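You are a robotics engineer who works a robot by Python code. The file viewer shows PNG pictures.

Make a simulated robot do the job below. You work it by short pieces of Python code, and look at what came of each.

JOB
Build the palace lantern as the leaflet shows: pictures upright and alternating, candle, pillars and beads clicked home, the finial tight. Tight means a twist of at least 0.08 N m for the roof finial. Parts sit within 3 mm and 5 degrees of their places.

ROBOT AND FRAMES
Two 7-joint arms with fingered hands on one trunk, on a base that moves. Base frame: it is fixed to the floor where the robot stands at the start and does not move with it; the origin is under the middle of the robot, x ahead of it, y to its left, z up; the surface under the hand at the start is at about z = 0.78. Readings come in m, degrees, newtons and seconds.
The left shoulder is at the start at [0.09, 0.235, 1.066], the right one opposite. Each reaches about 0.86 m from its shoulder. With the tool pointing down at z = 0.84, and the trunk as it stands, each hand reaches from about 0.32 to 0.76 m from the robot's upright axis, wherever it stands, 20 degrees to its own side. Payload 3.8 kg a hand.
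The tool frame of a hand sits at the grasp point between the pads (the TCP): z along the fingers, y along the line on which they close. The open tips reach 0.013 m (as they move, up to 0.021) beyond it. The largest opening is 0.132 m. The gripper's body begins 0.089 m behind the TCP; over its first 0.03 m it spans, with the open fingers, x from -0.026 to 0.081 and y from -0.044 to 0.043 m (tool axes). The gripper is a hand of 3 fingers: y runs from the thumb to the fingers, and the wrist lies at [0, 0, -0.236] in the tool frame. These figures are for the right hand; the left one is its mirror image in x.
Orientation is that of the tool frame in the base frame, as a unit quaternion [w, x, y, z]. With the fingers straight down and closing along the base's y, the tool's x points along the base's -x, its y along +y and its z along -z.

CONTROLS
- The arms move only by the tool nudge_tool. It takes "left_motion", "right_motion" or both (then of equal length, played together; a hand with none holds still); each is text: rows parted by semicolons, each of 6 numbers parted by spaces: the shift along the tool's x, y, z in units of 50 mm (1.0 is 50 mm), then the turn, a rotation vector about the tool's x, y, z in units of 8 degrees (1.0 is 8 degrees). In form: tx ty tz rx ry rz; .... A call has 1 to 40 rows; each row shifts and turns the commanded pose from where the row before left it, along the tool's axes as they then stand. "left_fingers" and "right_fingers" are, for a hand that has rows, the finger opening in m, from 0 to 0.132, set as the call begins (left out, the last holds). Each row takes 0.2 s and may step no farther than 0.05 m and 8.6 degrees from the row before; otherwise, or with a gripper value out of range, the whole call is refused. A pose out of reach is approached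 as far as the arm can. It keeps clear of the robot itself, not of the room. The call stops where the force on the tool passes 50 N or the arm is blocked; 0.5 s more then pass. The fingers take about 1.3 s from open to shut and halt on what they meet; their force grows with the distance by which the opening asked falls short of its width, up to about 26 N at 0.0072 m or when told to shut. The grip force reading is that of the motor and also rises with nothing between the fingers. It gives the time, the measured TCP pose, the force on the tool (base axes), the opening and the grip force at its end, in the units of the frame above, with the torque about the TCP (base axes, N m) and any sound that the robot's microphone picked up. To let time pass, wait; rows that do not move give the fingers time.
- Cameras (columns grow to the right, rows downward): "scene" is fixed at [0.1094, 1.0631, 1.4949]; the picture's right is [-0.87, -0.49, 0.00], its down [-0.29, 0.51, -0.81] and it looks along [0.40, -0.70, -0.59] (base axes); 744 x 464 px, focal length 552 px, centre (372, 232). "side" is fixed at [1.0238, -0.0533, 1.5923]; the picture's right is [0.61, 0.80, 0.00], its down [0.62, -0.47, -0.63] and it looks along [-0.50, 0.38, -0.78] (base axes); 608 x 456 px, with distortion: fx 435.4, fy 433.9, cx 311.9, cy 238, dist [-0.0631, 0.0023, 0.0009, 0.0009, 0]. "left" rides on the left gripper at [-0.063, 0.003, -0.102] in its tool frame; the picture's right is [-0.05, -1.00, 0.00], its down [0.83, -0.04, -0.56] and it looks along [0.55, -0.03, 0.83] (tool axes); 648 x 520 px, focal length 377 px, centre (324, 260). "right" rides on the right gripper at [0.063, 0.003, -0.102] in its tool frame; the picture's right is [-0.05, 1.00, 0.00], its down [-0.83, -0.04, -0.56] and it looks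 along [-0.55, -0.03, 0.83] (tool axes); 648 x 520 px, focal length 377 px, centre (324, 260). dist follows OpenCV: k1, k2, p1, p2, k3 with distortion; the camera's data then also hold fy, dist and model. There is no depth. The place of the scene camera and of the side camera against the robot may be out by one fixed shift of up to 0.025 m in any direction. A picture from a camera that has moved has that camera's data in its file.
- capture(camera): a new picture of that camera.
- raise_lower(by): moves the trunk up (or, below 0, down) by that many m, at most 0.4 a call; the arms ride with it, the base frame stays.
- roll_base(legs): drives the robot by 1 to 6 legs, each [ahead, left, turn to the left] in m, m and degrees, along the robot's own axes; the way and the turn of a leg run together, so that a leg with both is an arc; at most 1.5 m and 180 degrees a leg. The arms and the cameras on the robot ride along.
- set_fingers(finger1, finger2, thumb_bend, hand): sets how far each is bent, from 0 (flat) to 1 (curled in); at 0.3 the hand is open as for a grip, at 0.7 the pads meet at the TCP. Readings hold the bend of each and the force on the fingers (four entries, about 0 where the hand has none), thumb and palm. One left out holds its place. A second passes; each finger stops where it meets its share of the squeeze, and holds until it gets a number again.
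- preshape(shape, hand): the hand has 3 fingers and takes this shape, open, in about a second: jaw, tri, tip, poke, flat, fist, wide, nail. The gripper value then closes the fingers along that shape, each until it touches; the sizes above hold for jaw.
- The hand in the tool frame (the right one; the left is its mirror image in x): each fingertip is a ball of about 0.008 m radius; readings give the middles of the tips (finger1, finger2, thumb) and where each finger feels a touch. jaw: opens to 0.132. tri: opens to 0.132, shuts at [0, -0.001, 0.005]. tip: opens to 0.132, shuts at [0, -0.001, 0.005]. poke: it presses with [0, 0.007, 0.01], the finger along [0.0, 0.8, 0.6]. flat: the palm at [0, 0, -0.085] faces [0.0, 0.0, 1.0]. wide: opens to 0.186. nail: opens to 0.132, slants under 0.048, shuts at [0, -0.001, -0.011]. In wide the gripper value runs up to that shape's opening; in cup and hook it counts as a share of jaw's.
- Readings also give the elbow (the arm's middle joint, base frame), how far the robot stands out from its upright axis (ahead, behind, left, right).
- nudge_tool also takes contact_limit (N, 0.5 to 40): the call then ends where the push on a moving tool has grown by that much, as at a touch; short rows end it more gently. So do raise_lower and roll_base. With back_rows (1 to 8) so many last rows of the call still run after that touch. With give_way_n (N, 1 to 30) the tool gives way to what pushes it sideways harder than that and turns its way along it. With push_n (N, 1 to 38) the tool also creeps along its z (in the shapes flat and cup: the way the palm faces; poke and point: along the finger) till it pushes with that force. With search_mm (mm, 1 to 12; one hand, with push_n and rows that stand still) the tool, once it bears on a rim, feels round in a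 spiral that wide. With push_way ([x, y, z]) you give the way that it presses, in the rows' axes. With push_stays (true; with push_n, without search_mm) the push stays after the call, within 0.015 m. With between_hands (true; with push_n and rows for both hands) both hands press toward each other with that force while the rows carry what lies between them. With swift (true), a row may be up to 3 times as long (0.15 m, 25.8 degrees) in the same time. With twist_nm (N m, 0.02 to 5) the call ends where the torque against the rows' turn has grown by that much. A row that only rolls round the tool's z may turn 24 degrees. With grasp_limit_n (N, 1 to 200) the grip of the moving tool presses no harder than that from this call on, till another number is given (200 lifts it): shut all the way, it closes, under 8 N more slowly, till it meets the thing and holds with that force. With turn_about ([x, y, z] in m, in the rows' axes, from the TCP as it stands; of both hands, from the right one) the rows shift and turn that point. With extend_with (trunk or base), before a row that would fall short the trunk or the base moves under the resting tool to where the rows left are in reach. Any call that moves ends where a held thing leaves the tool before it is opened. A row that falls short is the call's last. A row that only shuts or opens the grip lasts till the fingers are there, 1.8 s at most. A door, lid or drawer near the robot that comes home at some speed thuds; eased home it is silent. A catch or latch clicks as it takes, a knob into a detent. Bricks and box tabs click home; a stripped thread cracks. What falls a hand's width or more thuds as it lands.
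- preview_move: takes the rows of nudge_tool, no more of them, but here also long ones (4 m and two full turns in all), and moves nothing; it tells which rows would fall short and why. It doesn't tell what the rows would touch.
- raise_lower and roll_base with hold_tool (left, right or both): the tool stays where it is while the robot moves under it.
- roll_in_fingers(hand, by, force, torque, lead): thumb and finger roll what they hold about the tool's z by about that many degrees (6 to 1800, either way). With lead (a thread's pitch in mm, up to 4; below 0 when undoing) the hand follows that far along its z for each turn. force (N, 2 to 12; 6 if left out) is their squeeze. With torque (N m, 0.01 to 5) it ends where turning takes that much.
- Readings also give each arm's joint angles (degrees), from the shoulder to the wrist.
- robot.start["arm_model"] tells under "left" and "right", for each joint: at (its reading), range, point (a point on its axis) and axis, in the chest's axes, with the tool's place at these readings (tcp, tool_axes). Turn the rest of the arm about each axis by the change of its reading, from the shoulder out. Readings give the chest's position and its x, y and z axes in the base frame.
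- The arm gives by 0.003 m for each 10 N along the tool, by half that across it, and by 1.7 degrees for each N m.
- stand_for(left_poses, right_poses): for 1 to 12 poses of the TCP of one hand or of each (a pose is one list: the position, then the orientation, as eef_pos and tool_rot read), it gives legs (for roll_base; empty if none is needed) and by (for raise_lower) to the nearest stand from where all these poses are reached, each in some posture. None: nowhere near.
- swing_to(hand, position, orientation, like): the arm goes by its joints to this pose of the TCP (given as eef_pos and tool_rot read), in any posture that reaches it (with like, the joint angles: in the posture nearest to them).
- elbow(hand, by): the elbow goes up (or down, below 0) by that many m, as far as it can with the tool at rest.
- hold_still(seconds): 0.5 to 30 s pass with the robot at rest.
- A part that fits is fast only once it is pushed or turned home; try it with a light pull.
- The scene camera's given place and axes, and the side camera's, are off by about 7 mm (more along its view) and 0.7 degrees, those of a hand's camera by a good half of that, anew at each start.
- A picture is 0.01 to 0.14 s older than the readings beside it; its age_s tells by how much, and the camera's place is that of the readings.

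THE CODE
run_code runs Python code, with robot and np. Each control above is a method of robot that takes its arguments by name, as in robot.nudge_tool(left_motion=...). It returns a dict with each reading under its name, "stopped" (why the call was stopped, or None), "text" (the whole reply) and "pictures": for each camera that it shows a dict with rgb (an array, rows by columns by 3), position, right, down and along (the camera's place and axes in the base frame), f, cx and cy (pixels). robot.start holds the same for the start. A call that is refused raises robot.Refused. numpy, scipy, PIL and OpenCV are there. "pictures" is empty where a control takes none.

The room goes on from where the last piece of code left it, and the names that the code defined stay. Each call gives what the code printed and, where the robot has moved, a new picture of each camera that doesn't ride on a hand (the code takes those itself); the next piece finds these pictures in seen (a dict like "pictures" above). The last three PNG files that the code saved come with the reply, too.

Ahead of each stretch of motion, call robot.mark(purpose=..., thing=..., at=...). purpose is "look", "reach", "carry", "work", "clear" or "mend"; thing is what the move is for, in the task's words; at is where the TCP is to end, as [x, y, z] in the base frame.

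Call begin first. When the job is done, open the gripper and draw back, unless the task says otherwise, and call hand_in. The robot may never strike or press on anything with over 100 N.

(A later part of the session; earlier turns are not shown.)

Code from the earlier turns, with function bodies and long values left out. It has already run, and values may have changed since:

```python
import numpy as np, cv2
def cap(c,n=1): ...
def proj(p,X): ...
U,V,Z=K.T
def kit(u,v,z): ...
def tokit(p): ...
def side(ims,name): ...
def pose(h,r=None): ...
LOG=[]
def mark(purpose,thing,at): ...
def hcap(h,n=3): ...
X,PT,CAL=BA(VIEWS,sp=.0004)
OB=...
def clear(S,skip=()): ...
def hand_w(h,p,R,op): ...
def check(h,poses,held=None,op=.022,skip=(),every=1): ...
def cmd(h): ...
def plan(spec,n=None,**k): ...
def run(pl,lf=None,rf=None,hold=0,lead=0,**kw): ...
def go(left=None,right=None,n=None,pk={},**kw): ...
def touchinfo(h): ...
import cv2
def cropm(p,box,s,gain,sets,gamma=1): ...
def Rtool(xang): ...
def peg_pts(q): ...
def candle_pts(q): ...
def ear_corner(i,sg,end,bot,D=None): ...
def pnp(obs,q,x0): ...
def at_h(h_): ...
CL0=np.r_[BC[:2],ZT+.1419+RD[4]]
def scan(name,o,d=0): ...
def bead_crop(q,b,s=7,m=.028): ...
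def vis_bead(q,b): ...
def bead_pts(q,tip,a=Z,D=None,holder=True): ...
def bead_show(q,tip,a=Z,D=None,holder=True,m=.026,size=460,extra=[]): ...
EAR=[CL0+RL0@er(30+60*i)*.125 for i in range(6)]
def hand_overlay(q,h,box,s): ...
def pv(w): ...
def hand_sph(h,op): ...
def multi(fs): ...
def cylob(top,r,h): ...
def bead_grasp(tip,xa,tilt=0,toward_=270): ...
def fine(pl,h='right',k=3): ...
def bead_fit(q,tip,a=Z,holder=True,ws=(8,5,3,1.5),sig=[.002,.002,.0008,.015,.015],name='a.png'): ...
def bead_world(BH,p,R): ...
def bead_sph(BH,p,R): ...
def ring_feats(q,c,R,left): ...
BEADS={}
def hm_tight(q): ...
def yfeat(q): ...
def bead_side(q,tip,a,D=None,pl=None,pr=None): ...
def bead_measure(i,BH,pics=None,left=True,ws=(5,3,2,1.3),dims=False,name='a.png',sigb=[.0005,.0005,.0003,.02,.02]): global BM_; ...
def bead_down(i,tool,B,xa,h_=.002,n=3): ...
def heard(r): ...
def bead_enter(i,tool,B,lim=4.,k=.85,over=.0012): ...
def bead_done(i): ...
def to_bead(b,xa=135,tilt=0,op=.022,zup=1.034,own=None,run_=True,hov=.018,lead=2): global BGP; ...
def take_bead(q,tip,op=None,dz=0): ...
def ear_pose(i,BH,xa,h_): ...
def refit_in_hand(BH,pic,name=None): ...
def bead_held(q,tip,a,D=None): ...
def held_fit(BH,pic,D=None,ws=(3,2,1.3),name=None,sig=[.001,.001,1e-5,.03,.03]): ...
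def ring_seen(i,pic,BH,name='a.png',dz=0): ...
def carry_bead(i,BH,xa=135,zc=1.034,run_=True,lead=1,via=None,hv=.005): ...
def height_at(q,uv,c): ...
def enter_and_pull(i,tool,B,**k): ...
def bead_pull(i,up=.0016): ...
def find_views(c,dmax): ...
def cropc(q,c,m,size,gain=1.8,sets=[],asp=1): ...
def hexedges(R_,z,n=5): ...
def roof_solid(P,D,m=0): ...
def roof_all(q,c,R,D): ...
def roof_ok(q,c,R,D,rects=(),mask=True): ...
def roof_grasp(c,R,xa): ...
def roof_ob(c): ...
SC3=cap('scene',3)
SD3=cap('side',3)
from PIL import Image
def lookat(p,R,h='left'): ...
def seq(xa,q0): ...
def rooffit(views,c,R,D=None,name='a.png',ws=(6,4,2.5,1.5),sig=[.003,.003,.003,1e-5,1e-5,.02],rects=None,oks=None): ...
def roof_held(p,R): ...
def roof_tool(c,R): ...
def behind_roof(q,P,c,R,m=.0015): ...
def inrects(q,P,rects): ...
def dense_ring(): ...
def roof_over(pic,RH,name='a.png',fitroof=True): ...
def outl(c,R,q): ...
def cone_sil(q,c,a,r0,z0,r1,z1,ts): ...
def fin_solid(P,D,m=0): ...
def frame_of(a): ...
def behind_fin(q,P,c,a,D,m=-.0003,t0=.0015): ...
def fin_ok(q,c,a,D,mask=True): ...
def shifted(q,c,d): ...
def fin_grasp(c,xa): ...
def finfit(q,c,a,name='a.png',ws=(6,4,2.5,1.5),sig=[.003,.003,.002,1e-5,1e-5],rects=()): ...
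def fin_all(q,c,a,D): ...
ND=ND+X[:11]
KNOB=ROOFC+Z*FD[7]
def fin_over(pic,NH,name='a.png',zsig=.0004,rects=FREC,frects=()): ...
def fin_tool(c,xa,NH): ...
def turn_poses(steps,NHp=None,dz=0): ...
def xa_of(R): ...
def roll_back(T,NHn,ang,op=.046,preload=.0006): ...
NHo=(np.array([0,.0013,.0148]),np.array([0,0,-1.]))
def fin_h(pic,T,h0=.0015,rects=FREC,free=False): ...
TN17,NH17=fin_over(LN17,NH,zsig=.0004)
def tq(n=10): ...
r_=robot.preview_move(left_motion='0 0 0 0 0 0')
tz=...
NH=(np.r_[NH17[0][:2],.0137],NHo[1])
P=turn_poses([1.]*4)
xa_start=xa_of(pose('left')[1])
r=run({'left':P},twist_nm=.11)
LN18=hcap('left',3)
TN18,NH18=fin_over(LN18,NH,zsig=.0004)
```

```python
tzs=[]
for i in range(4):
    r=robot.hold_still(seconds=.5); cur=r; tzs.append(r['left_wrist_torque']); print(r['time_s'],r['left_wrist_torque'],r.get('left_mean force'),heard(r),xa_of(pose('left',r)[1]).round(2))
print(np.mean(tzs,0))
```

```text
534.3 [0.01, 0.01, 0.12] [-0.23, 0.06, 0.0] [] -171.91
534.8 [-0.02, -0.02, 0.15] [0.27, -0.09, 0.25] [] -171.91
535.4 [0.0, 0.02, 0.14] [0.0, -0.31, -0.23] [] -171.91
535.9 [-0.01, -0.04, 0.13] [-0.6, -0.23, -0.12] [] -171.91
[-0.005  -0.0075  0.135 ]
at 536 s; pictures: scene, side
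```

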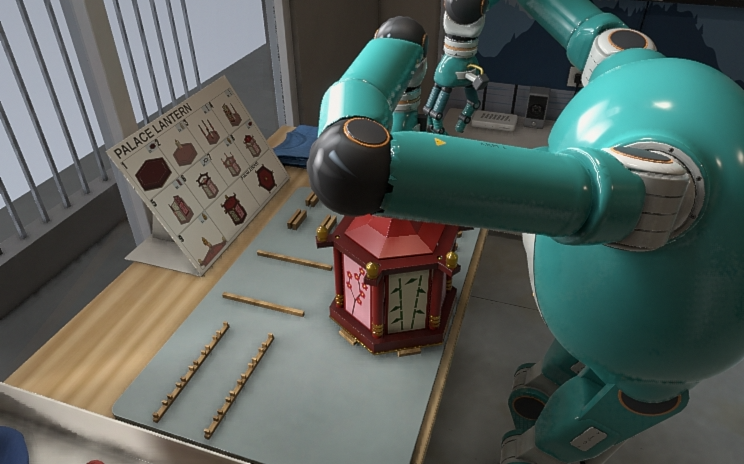

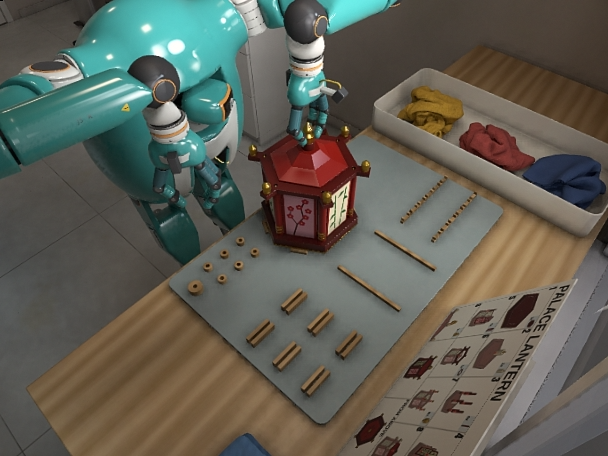

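```python
pc,Rc=cmd('left'); OB['finial']=cylob(*tokit(KNOB)[:2],.014,KNOB[2],KNOB[2]+.047) if False else OB['finial']
pe,Re=kit(.56,.53,1.14),Rtool(-110)
wp=[(pc+Z*.04,Rc,.014),(pc+Z*.09,Rc,.025),(pe,Re)]
pl=plan({'left':wp},blend=.025,v=.038); check('left',pl['left'],op=.06,skip=('finial',),every=3)
mark('clear','finial',pe)
r=run({'left':[(pc,Rc)]},lf=.062,hold=3); touchinfo('left')
LN19=hcap('left',3)
if max(cur['left_finger forces'])<1 and cur['left_opening']>.05:
    r=go(left=wp,pk=dict(blend=.025,v=.038)); print(heard(r))
FINAL_T,_=fin_over(LN19,NH18,zsig=.001,rects=[(0,190,200,520),(90,168,240,520),(410,205,560,520),(450,240,648,520)],name=None)
LE=hcap('left',3); SCE=cap('scene',4); SDE=cap('side',4)
Image.fromarray(LE['rgb']).resize((1296,1040),Image.LANCZOS).save('a.png')
side([cropc(CAL('scene',SCE),CL0-Z*.04,.17,900,1.6,asp=1.05),cropc(CAL('side',SDE),CL0-Z*.04,.17,900,1.6,asp=1.05)],'b.png')
```

```text
0 [0.501 0.298 1.056] [107.  59. -65. 121. -72.  95.   5.] e0 el1.26 (20, 'roof') (203, 'roof') 
3 [0.501 0.298 1.107] [115.  60. -66. 117. -65.  97.   3.] e0 el1.30 (56, 'roof') (222, 'bead2') 
6 [0.515 0.352 1.139] [122.  70. -74. 115. -60.  97.   6.] e0 el1.32 (83, 'roof') (231, 'bead2') 
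9 [0.538 0.442 1.139] [124.  83. -83. 112. -61.  98.  13.] e0 el1.32 (127, 'bead1') (231, 'bead2') 
12 [0.558 0.524 1.14 ] [128.  90. -92. 105. -63.  99.  19.] e0 el1.32 (156, 'bead1') (233, 'bead2') 
13 [0.56 0.53 1.14] [129.  91. -95. 104. -63.  98.  20.] e0 el1.32 (159, 'bead1') (233, 'bead2') 
t 537.8 stopped: 
  left kit [0.5011 0.2982 1.0482] F [-0.13, 0.09, -0.02] T [0.01, -0.01, 0.02] open 0.0612 grip 0.2 q [106, 59, -66, 121, -72, 94, 6]
   lag left [0.  0.1 0.1] [0.   0.12 0.27]
left open 0.0612 forces [0.0, 0.1, 0.1, 0.0, 0.0, 0.1] 
 tips [[-11.5, 38.0, 6.0], [12.8, 39.1, 5.1], [0.3, -39.5, 4.6]] 
 touch []
t 541.1 stopped: 
  left kit [0.5613 0.532  1.1397] F [-0.4, 0.4, 0.2] T [-0.01, 0.01, -0.03] open 0.0612 grip 0.0 q [105, 89, -65, 103, -68, 106, 23]
   lag left [ 1.3  2.  -0.3] [-0.21  0.14  0.12]
[]
finial moved by [-0.19  0.23 -0.37] lean [0.89 0.01] sd [0.14 0.12 0.35] [0.35 0.24] e 0.29 81
roof seen off by [-0.74 -1.08 -0.21] -1.89 e 0.11 89 | ring [-0.35 -1.04 -0.45] -0.25 e 0.1 65
finial in hand [ 0.53  2.14 13.75] [-0.81  0.13] | bottom from knob top [ 0.14 -0.07  0.82] lean [0.89 0.04]
at 541 s; pictures: scene, side, a.png, b.png
```

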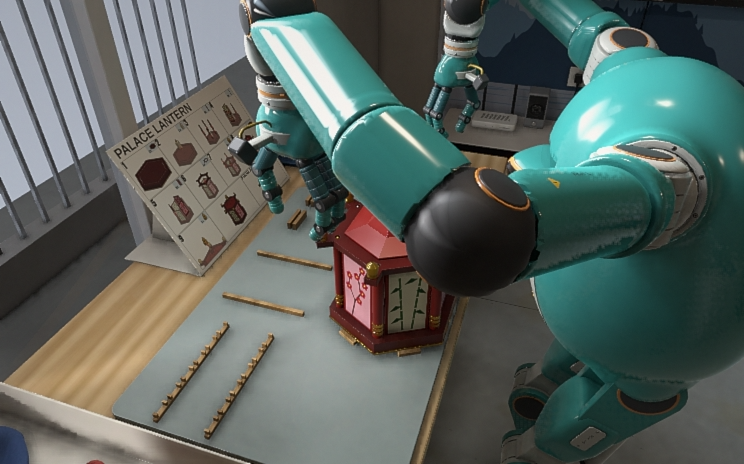

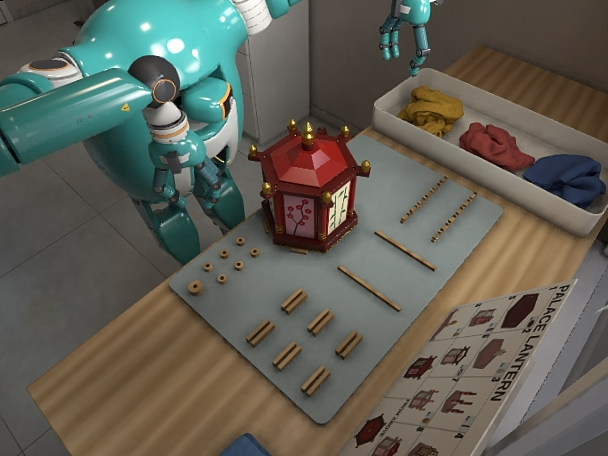

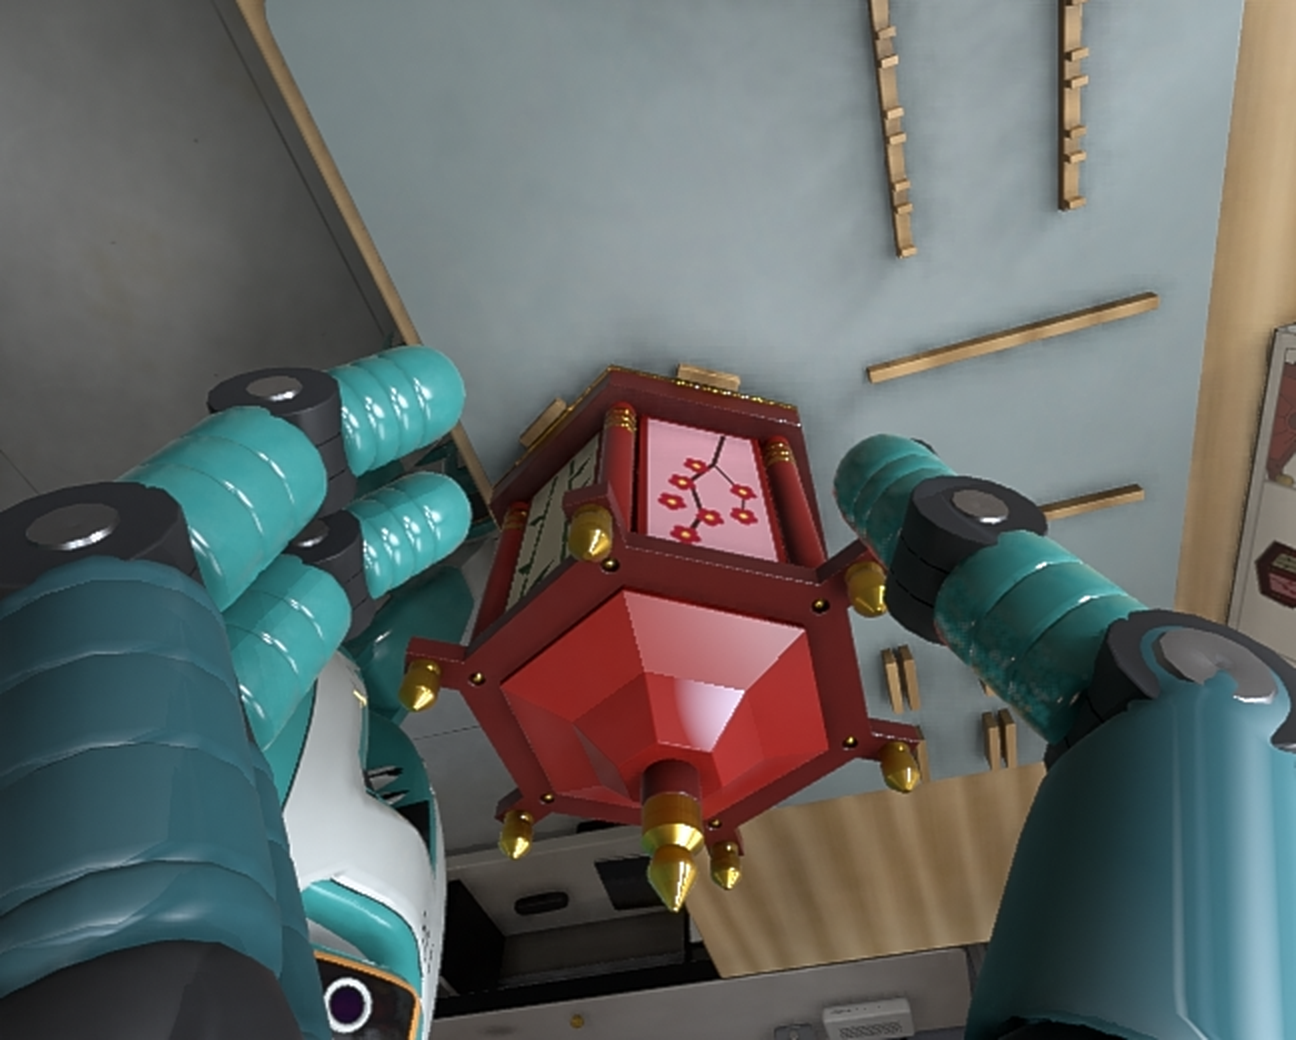

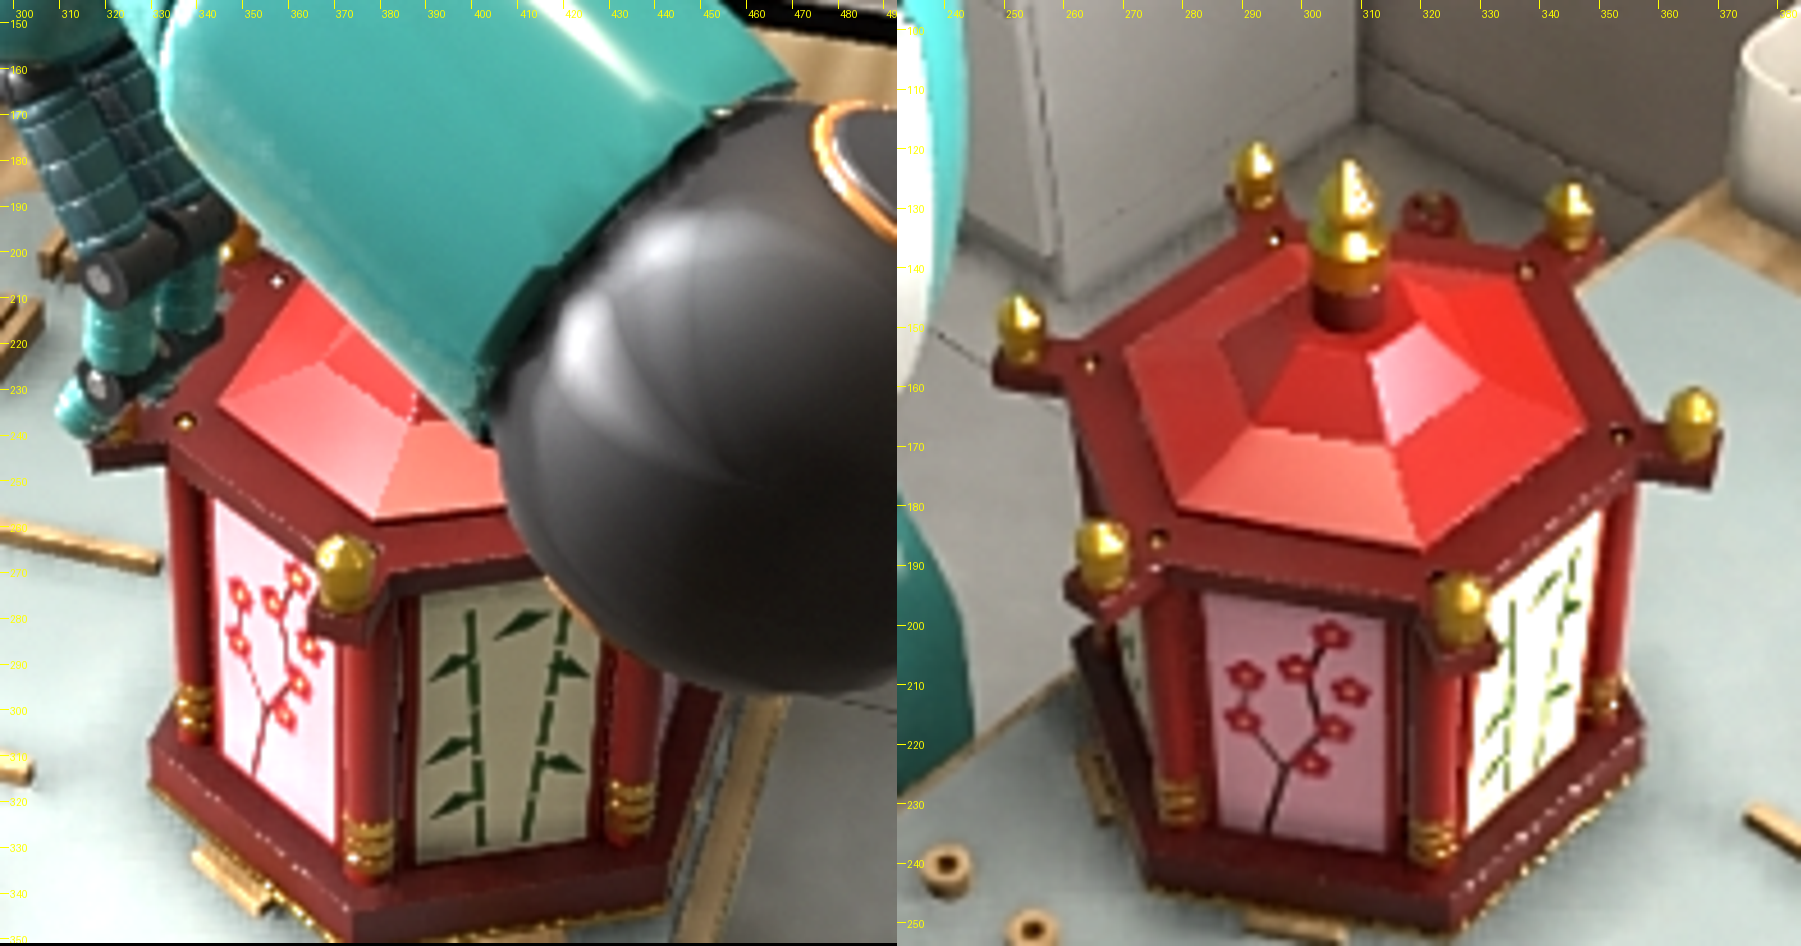

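```python
def blink(a,b,box,s,gain=1.6):
    A=cropm(a,box,s,gain,[]); B=cropm(b,box,s,gain,[])
    d=np.abs(a['rgb'].astype(float)*b['rgb'][box[1]:box[3],box[0]:box[2]].mean()/a['rgb'][box[1]:box[3],box[0]:box[2]].mean()-b['rgb']).clip(0,60)*4; q=dict(b); q['rgb']=d.astype(np.uint8)
    return [A,B,cropm(q,box,s,1,[])]
ims=blink(SD3,SDE,(250,165,375,260),5); ims2=blink(SC3,SCE,(320,245,465,360),4.3)
W=max(sum(i.size[0] for i in ims),sum(i.size[0] for i in ims2)); im=Image.new('RGB',(W,ims[0].size[1]+ims2[0].size[1]))
x=0
for i in ims: im.paste(i,(x,0)); x+=i.size[0]
x=0
for i in ims2: im.paste(i,(x,ims[0].size[1])); x+=i.size[0]
im.save('a.png')
st=robot.start['pictures']
im=Image.new('RGB',(744*2,464+456)); im.paste(Image.fromarray(st['scene']['rgb']),(0,0)); im.paste(Image.fromarray(SCE['rgb']),(744,0)); im.paste(Image.fromarray(st['side']['rgb']),(0,464)); im.paste(Image.fromarray(SDE['rgb']),(744,464)); im.save('b.png')
qe=CAL('left',LE); cropm(qe,(185,170,475,470),4.2,1.7,[(proj(qe,np.array(list(BEADS.values()))),(0,255,255)),(proj(qe,(KNOB+Z*ND[7])[None]),(0,255,0))]).rotate(180).save('c.png')
print({j:(tokit(t-EAR[j])*1e3).round(1).tolist() for j,t in BEADS.items()})
```

```text
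{1: [0.0, 0.0, 26.0], 2: [0.0, 0.0, 26.0], 0: [0.0, 0.0, 26.0], 5: [0.0, 0.0, 26.0], 3: [0.0, 0.0, 26.0], 4: [0.0, 0.0, 26.0]}
at 541 s; pictures: a.png, b.png, c.png
```

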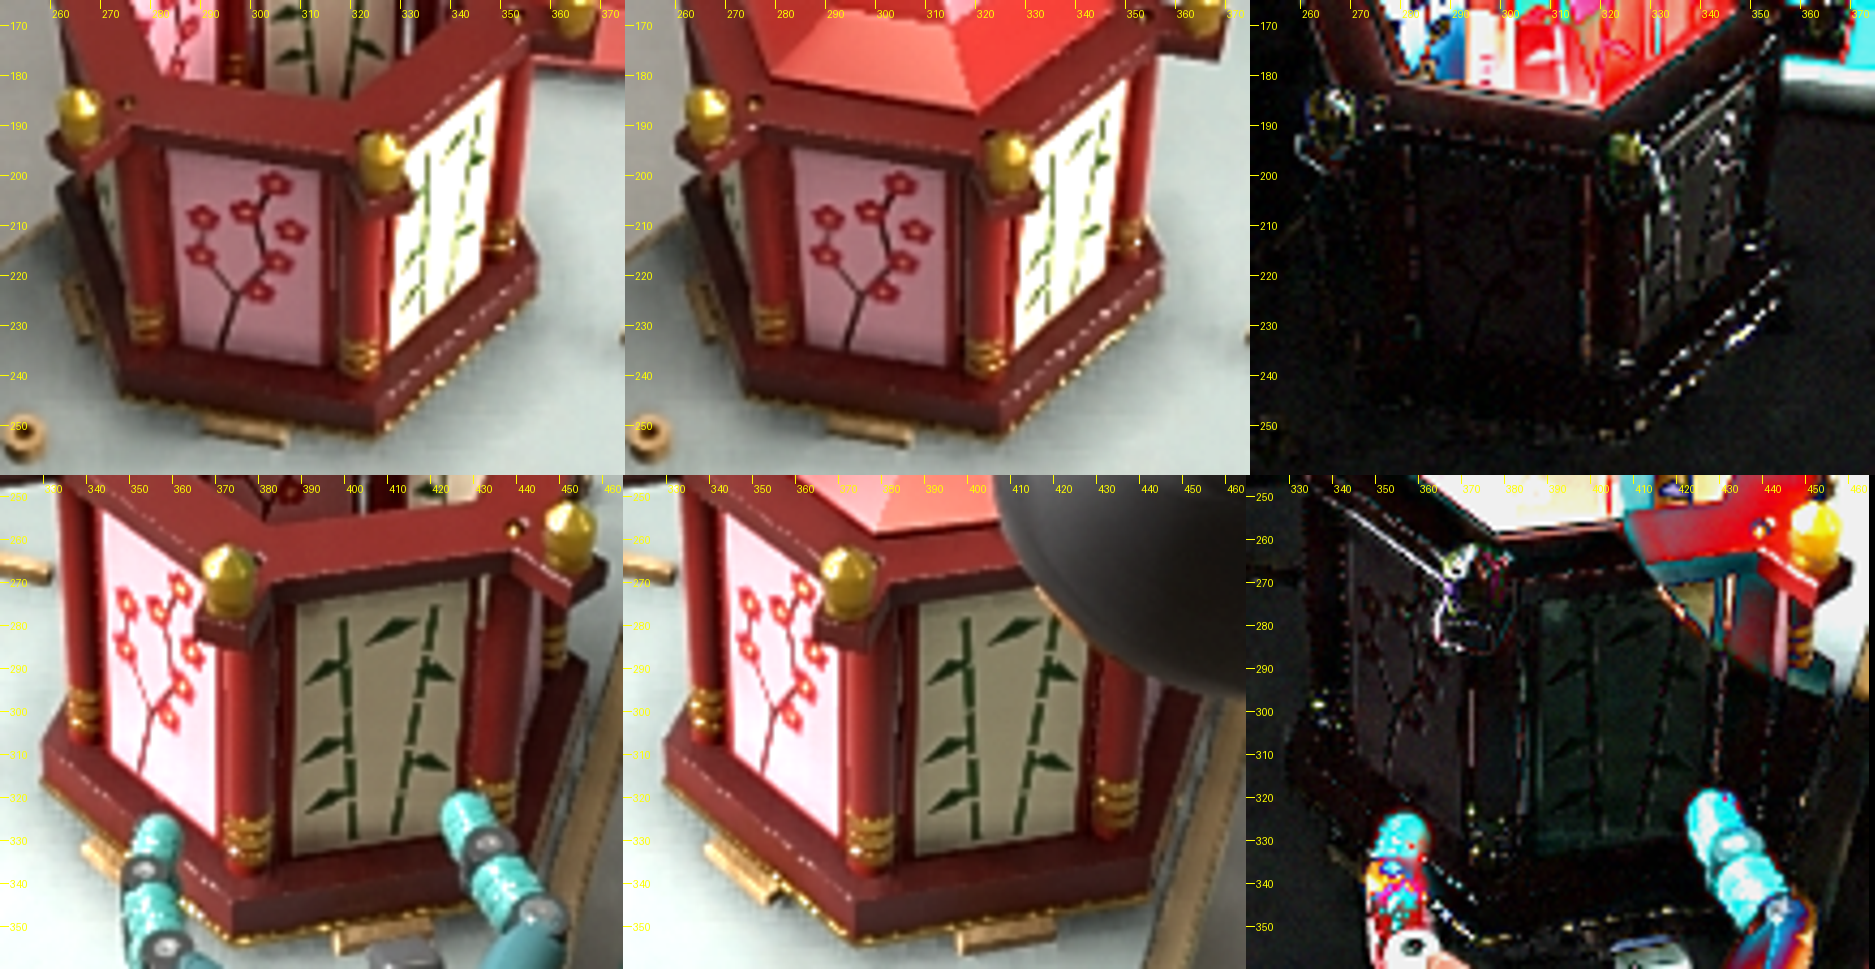

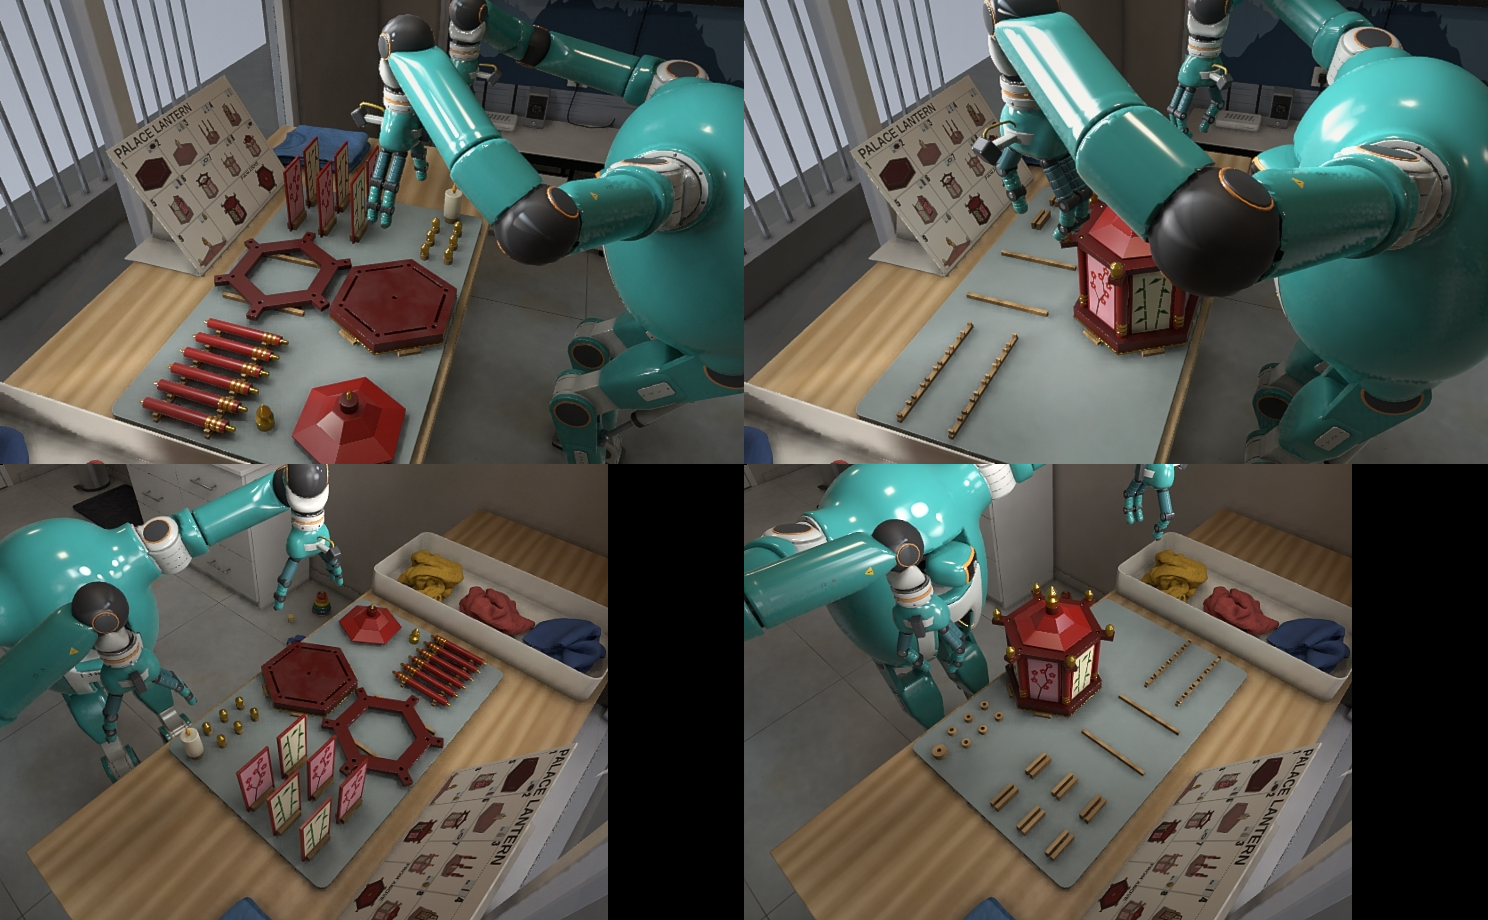

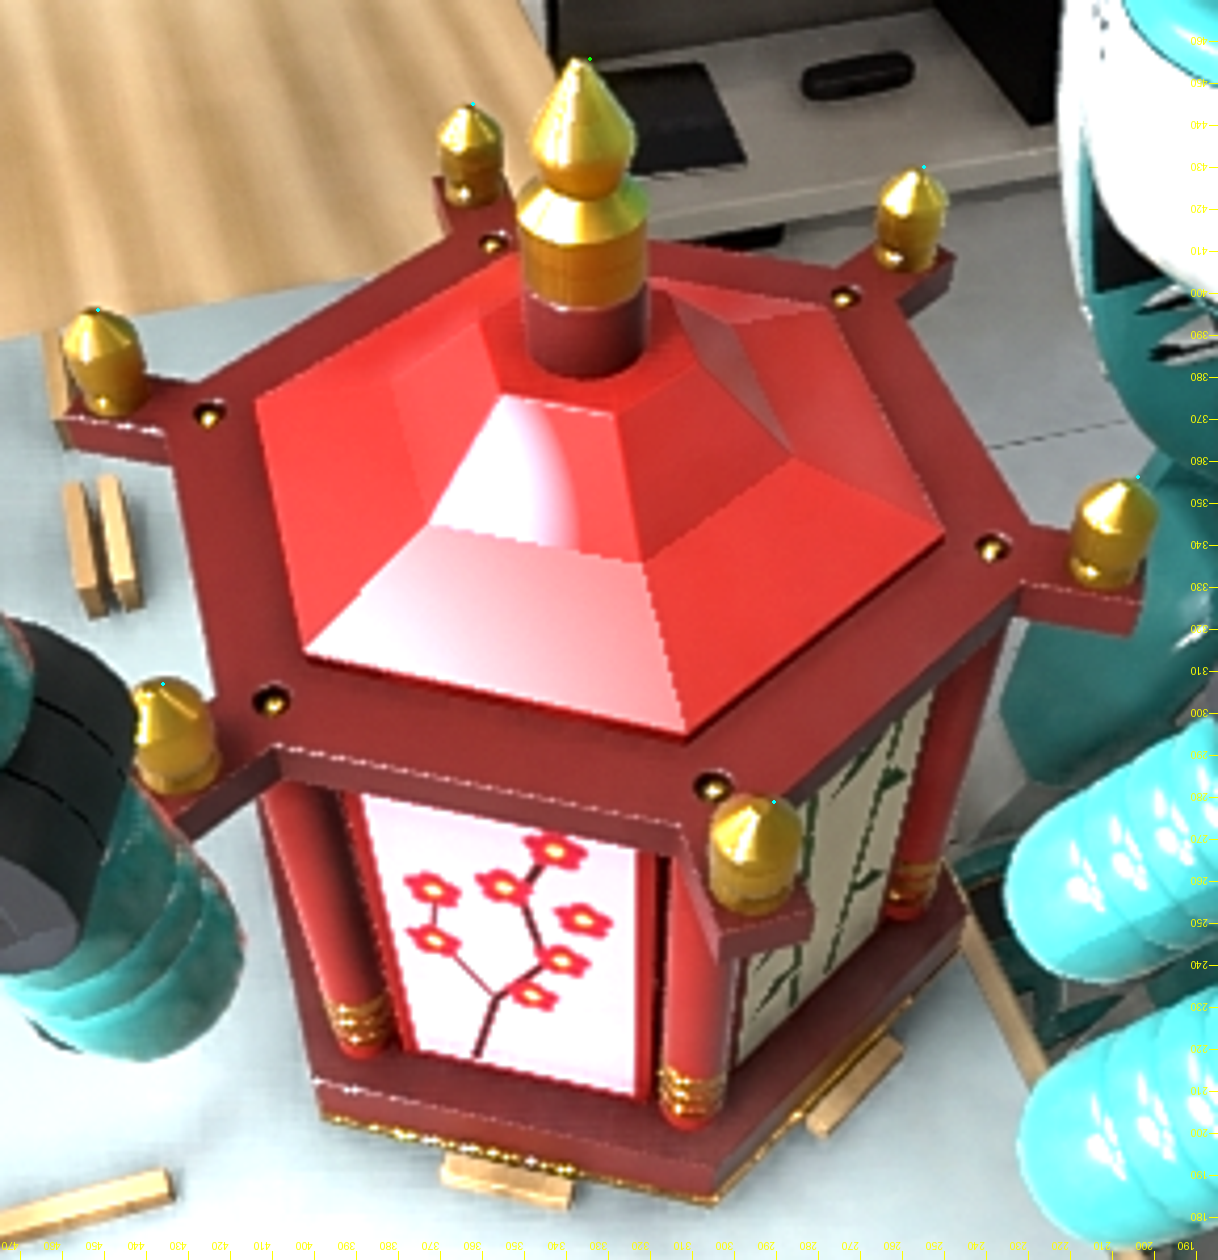

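```python
def shift(a,b,box):
    f=lambda p:cv2.GaussianBlur(np.sqrt(p['rgb'].astype(np.float32)).mean(2),(0,0),.8)
    A,B=f(a),f(b); x0,y0,x1,y1=box; yy,xx=np.mgrid[y0:y1,x0:x1].astype(np.float32); t=A[y0:y1,x0:x1]
    def res(v):
        s=cv2.remap(B,xx+np.float32(v[0]),yy+np.float32(v[1]),cv2.INTER_CUBIC); return ((s-s.mean())/s.std()-(t-t.mean())/t.std()).ravel()
    g=[(np.sum(res((dx,dy))**2),dx,dy) for dx in np.arange(-1.5,1.51,.0625) for dy in np.arange(-1.5,1.51,.0625)]; return np.round(min(g)[1:],2)
print('side  bamboo0 top',shift(SD3,SDE,(337,191,346,204)),'low',shift(SD3,SDE,(330,215,341,226)),' plum top',shift(SD3,SDE,(288,198,312,215)),'low',shift(SD3,SDE,(288,218,310,234)))
print('scene plum top',shift(SC3,SCE,(344,272,362,290)),' bamboo2 top',shift(SC3,SCE,(390,277,412,296)),'low',shift(SC3,SCE,(390,310,418,328)))
print('clearance of hands/arms',[(h,clear(hand_w(h,*pose(h),cur[h+'_opening']),('finial',))) for h in ('left','right')],cur['left_opening'],cur['right_opening'])
```

```text
side  bamboo0 top [0.12 0.12] low [0.   0.06]  plum top [0. 0.] low [0. 0.]
scene plum top [-0.06  0.  ]  bamboo2 top [-0.06  0.  ] low [-0.06  0.  ]
clearance of hands/arms [('left', (160, 'bead1')), ('right', (110, 'bead4'))] 0.0612 0.0305
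at 541 s; pictures: none, as the robot has not moved
```

Request:
hand_in()

```text
Handed in.
```

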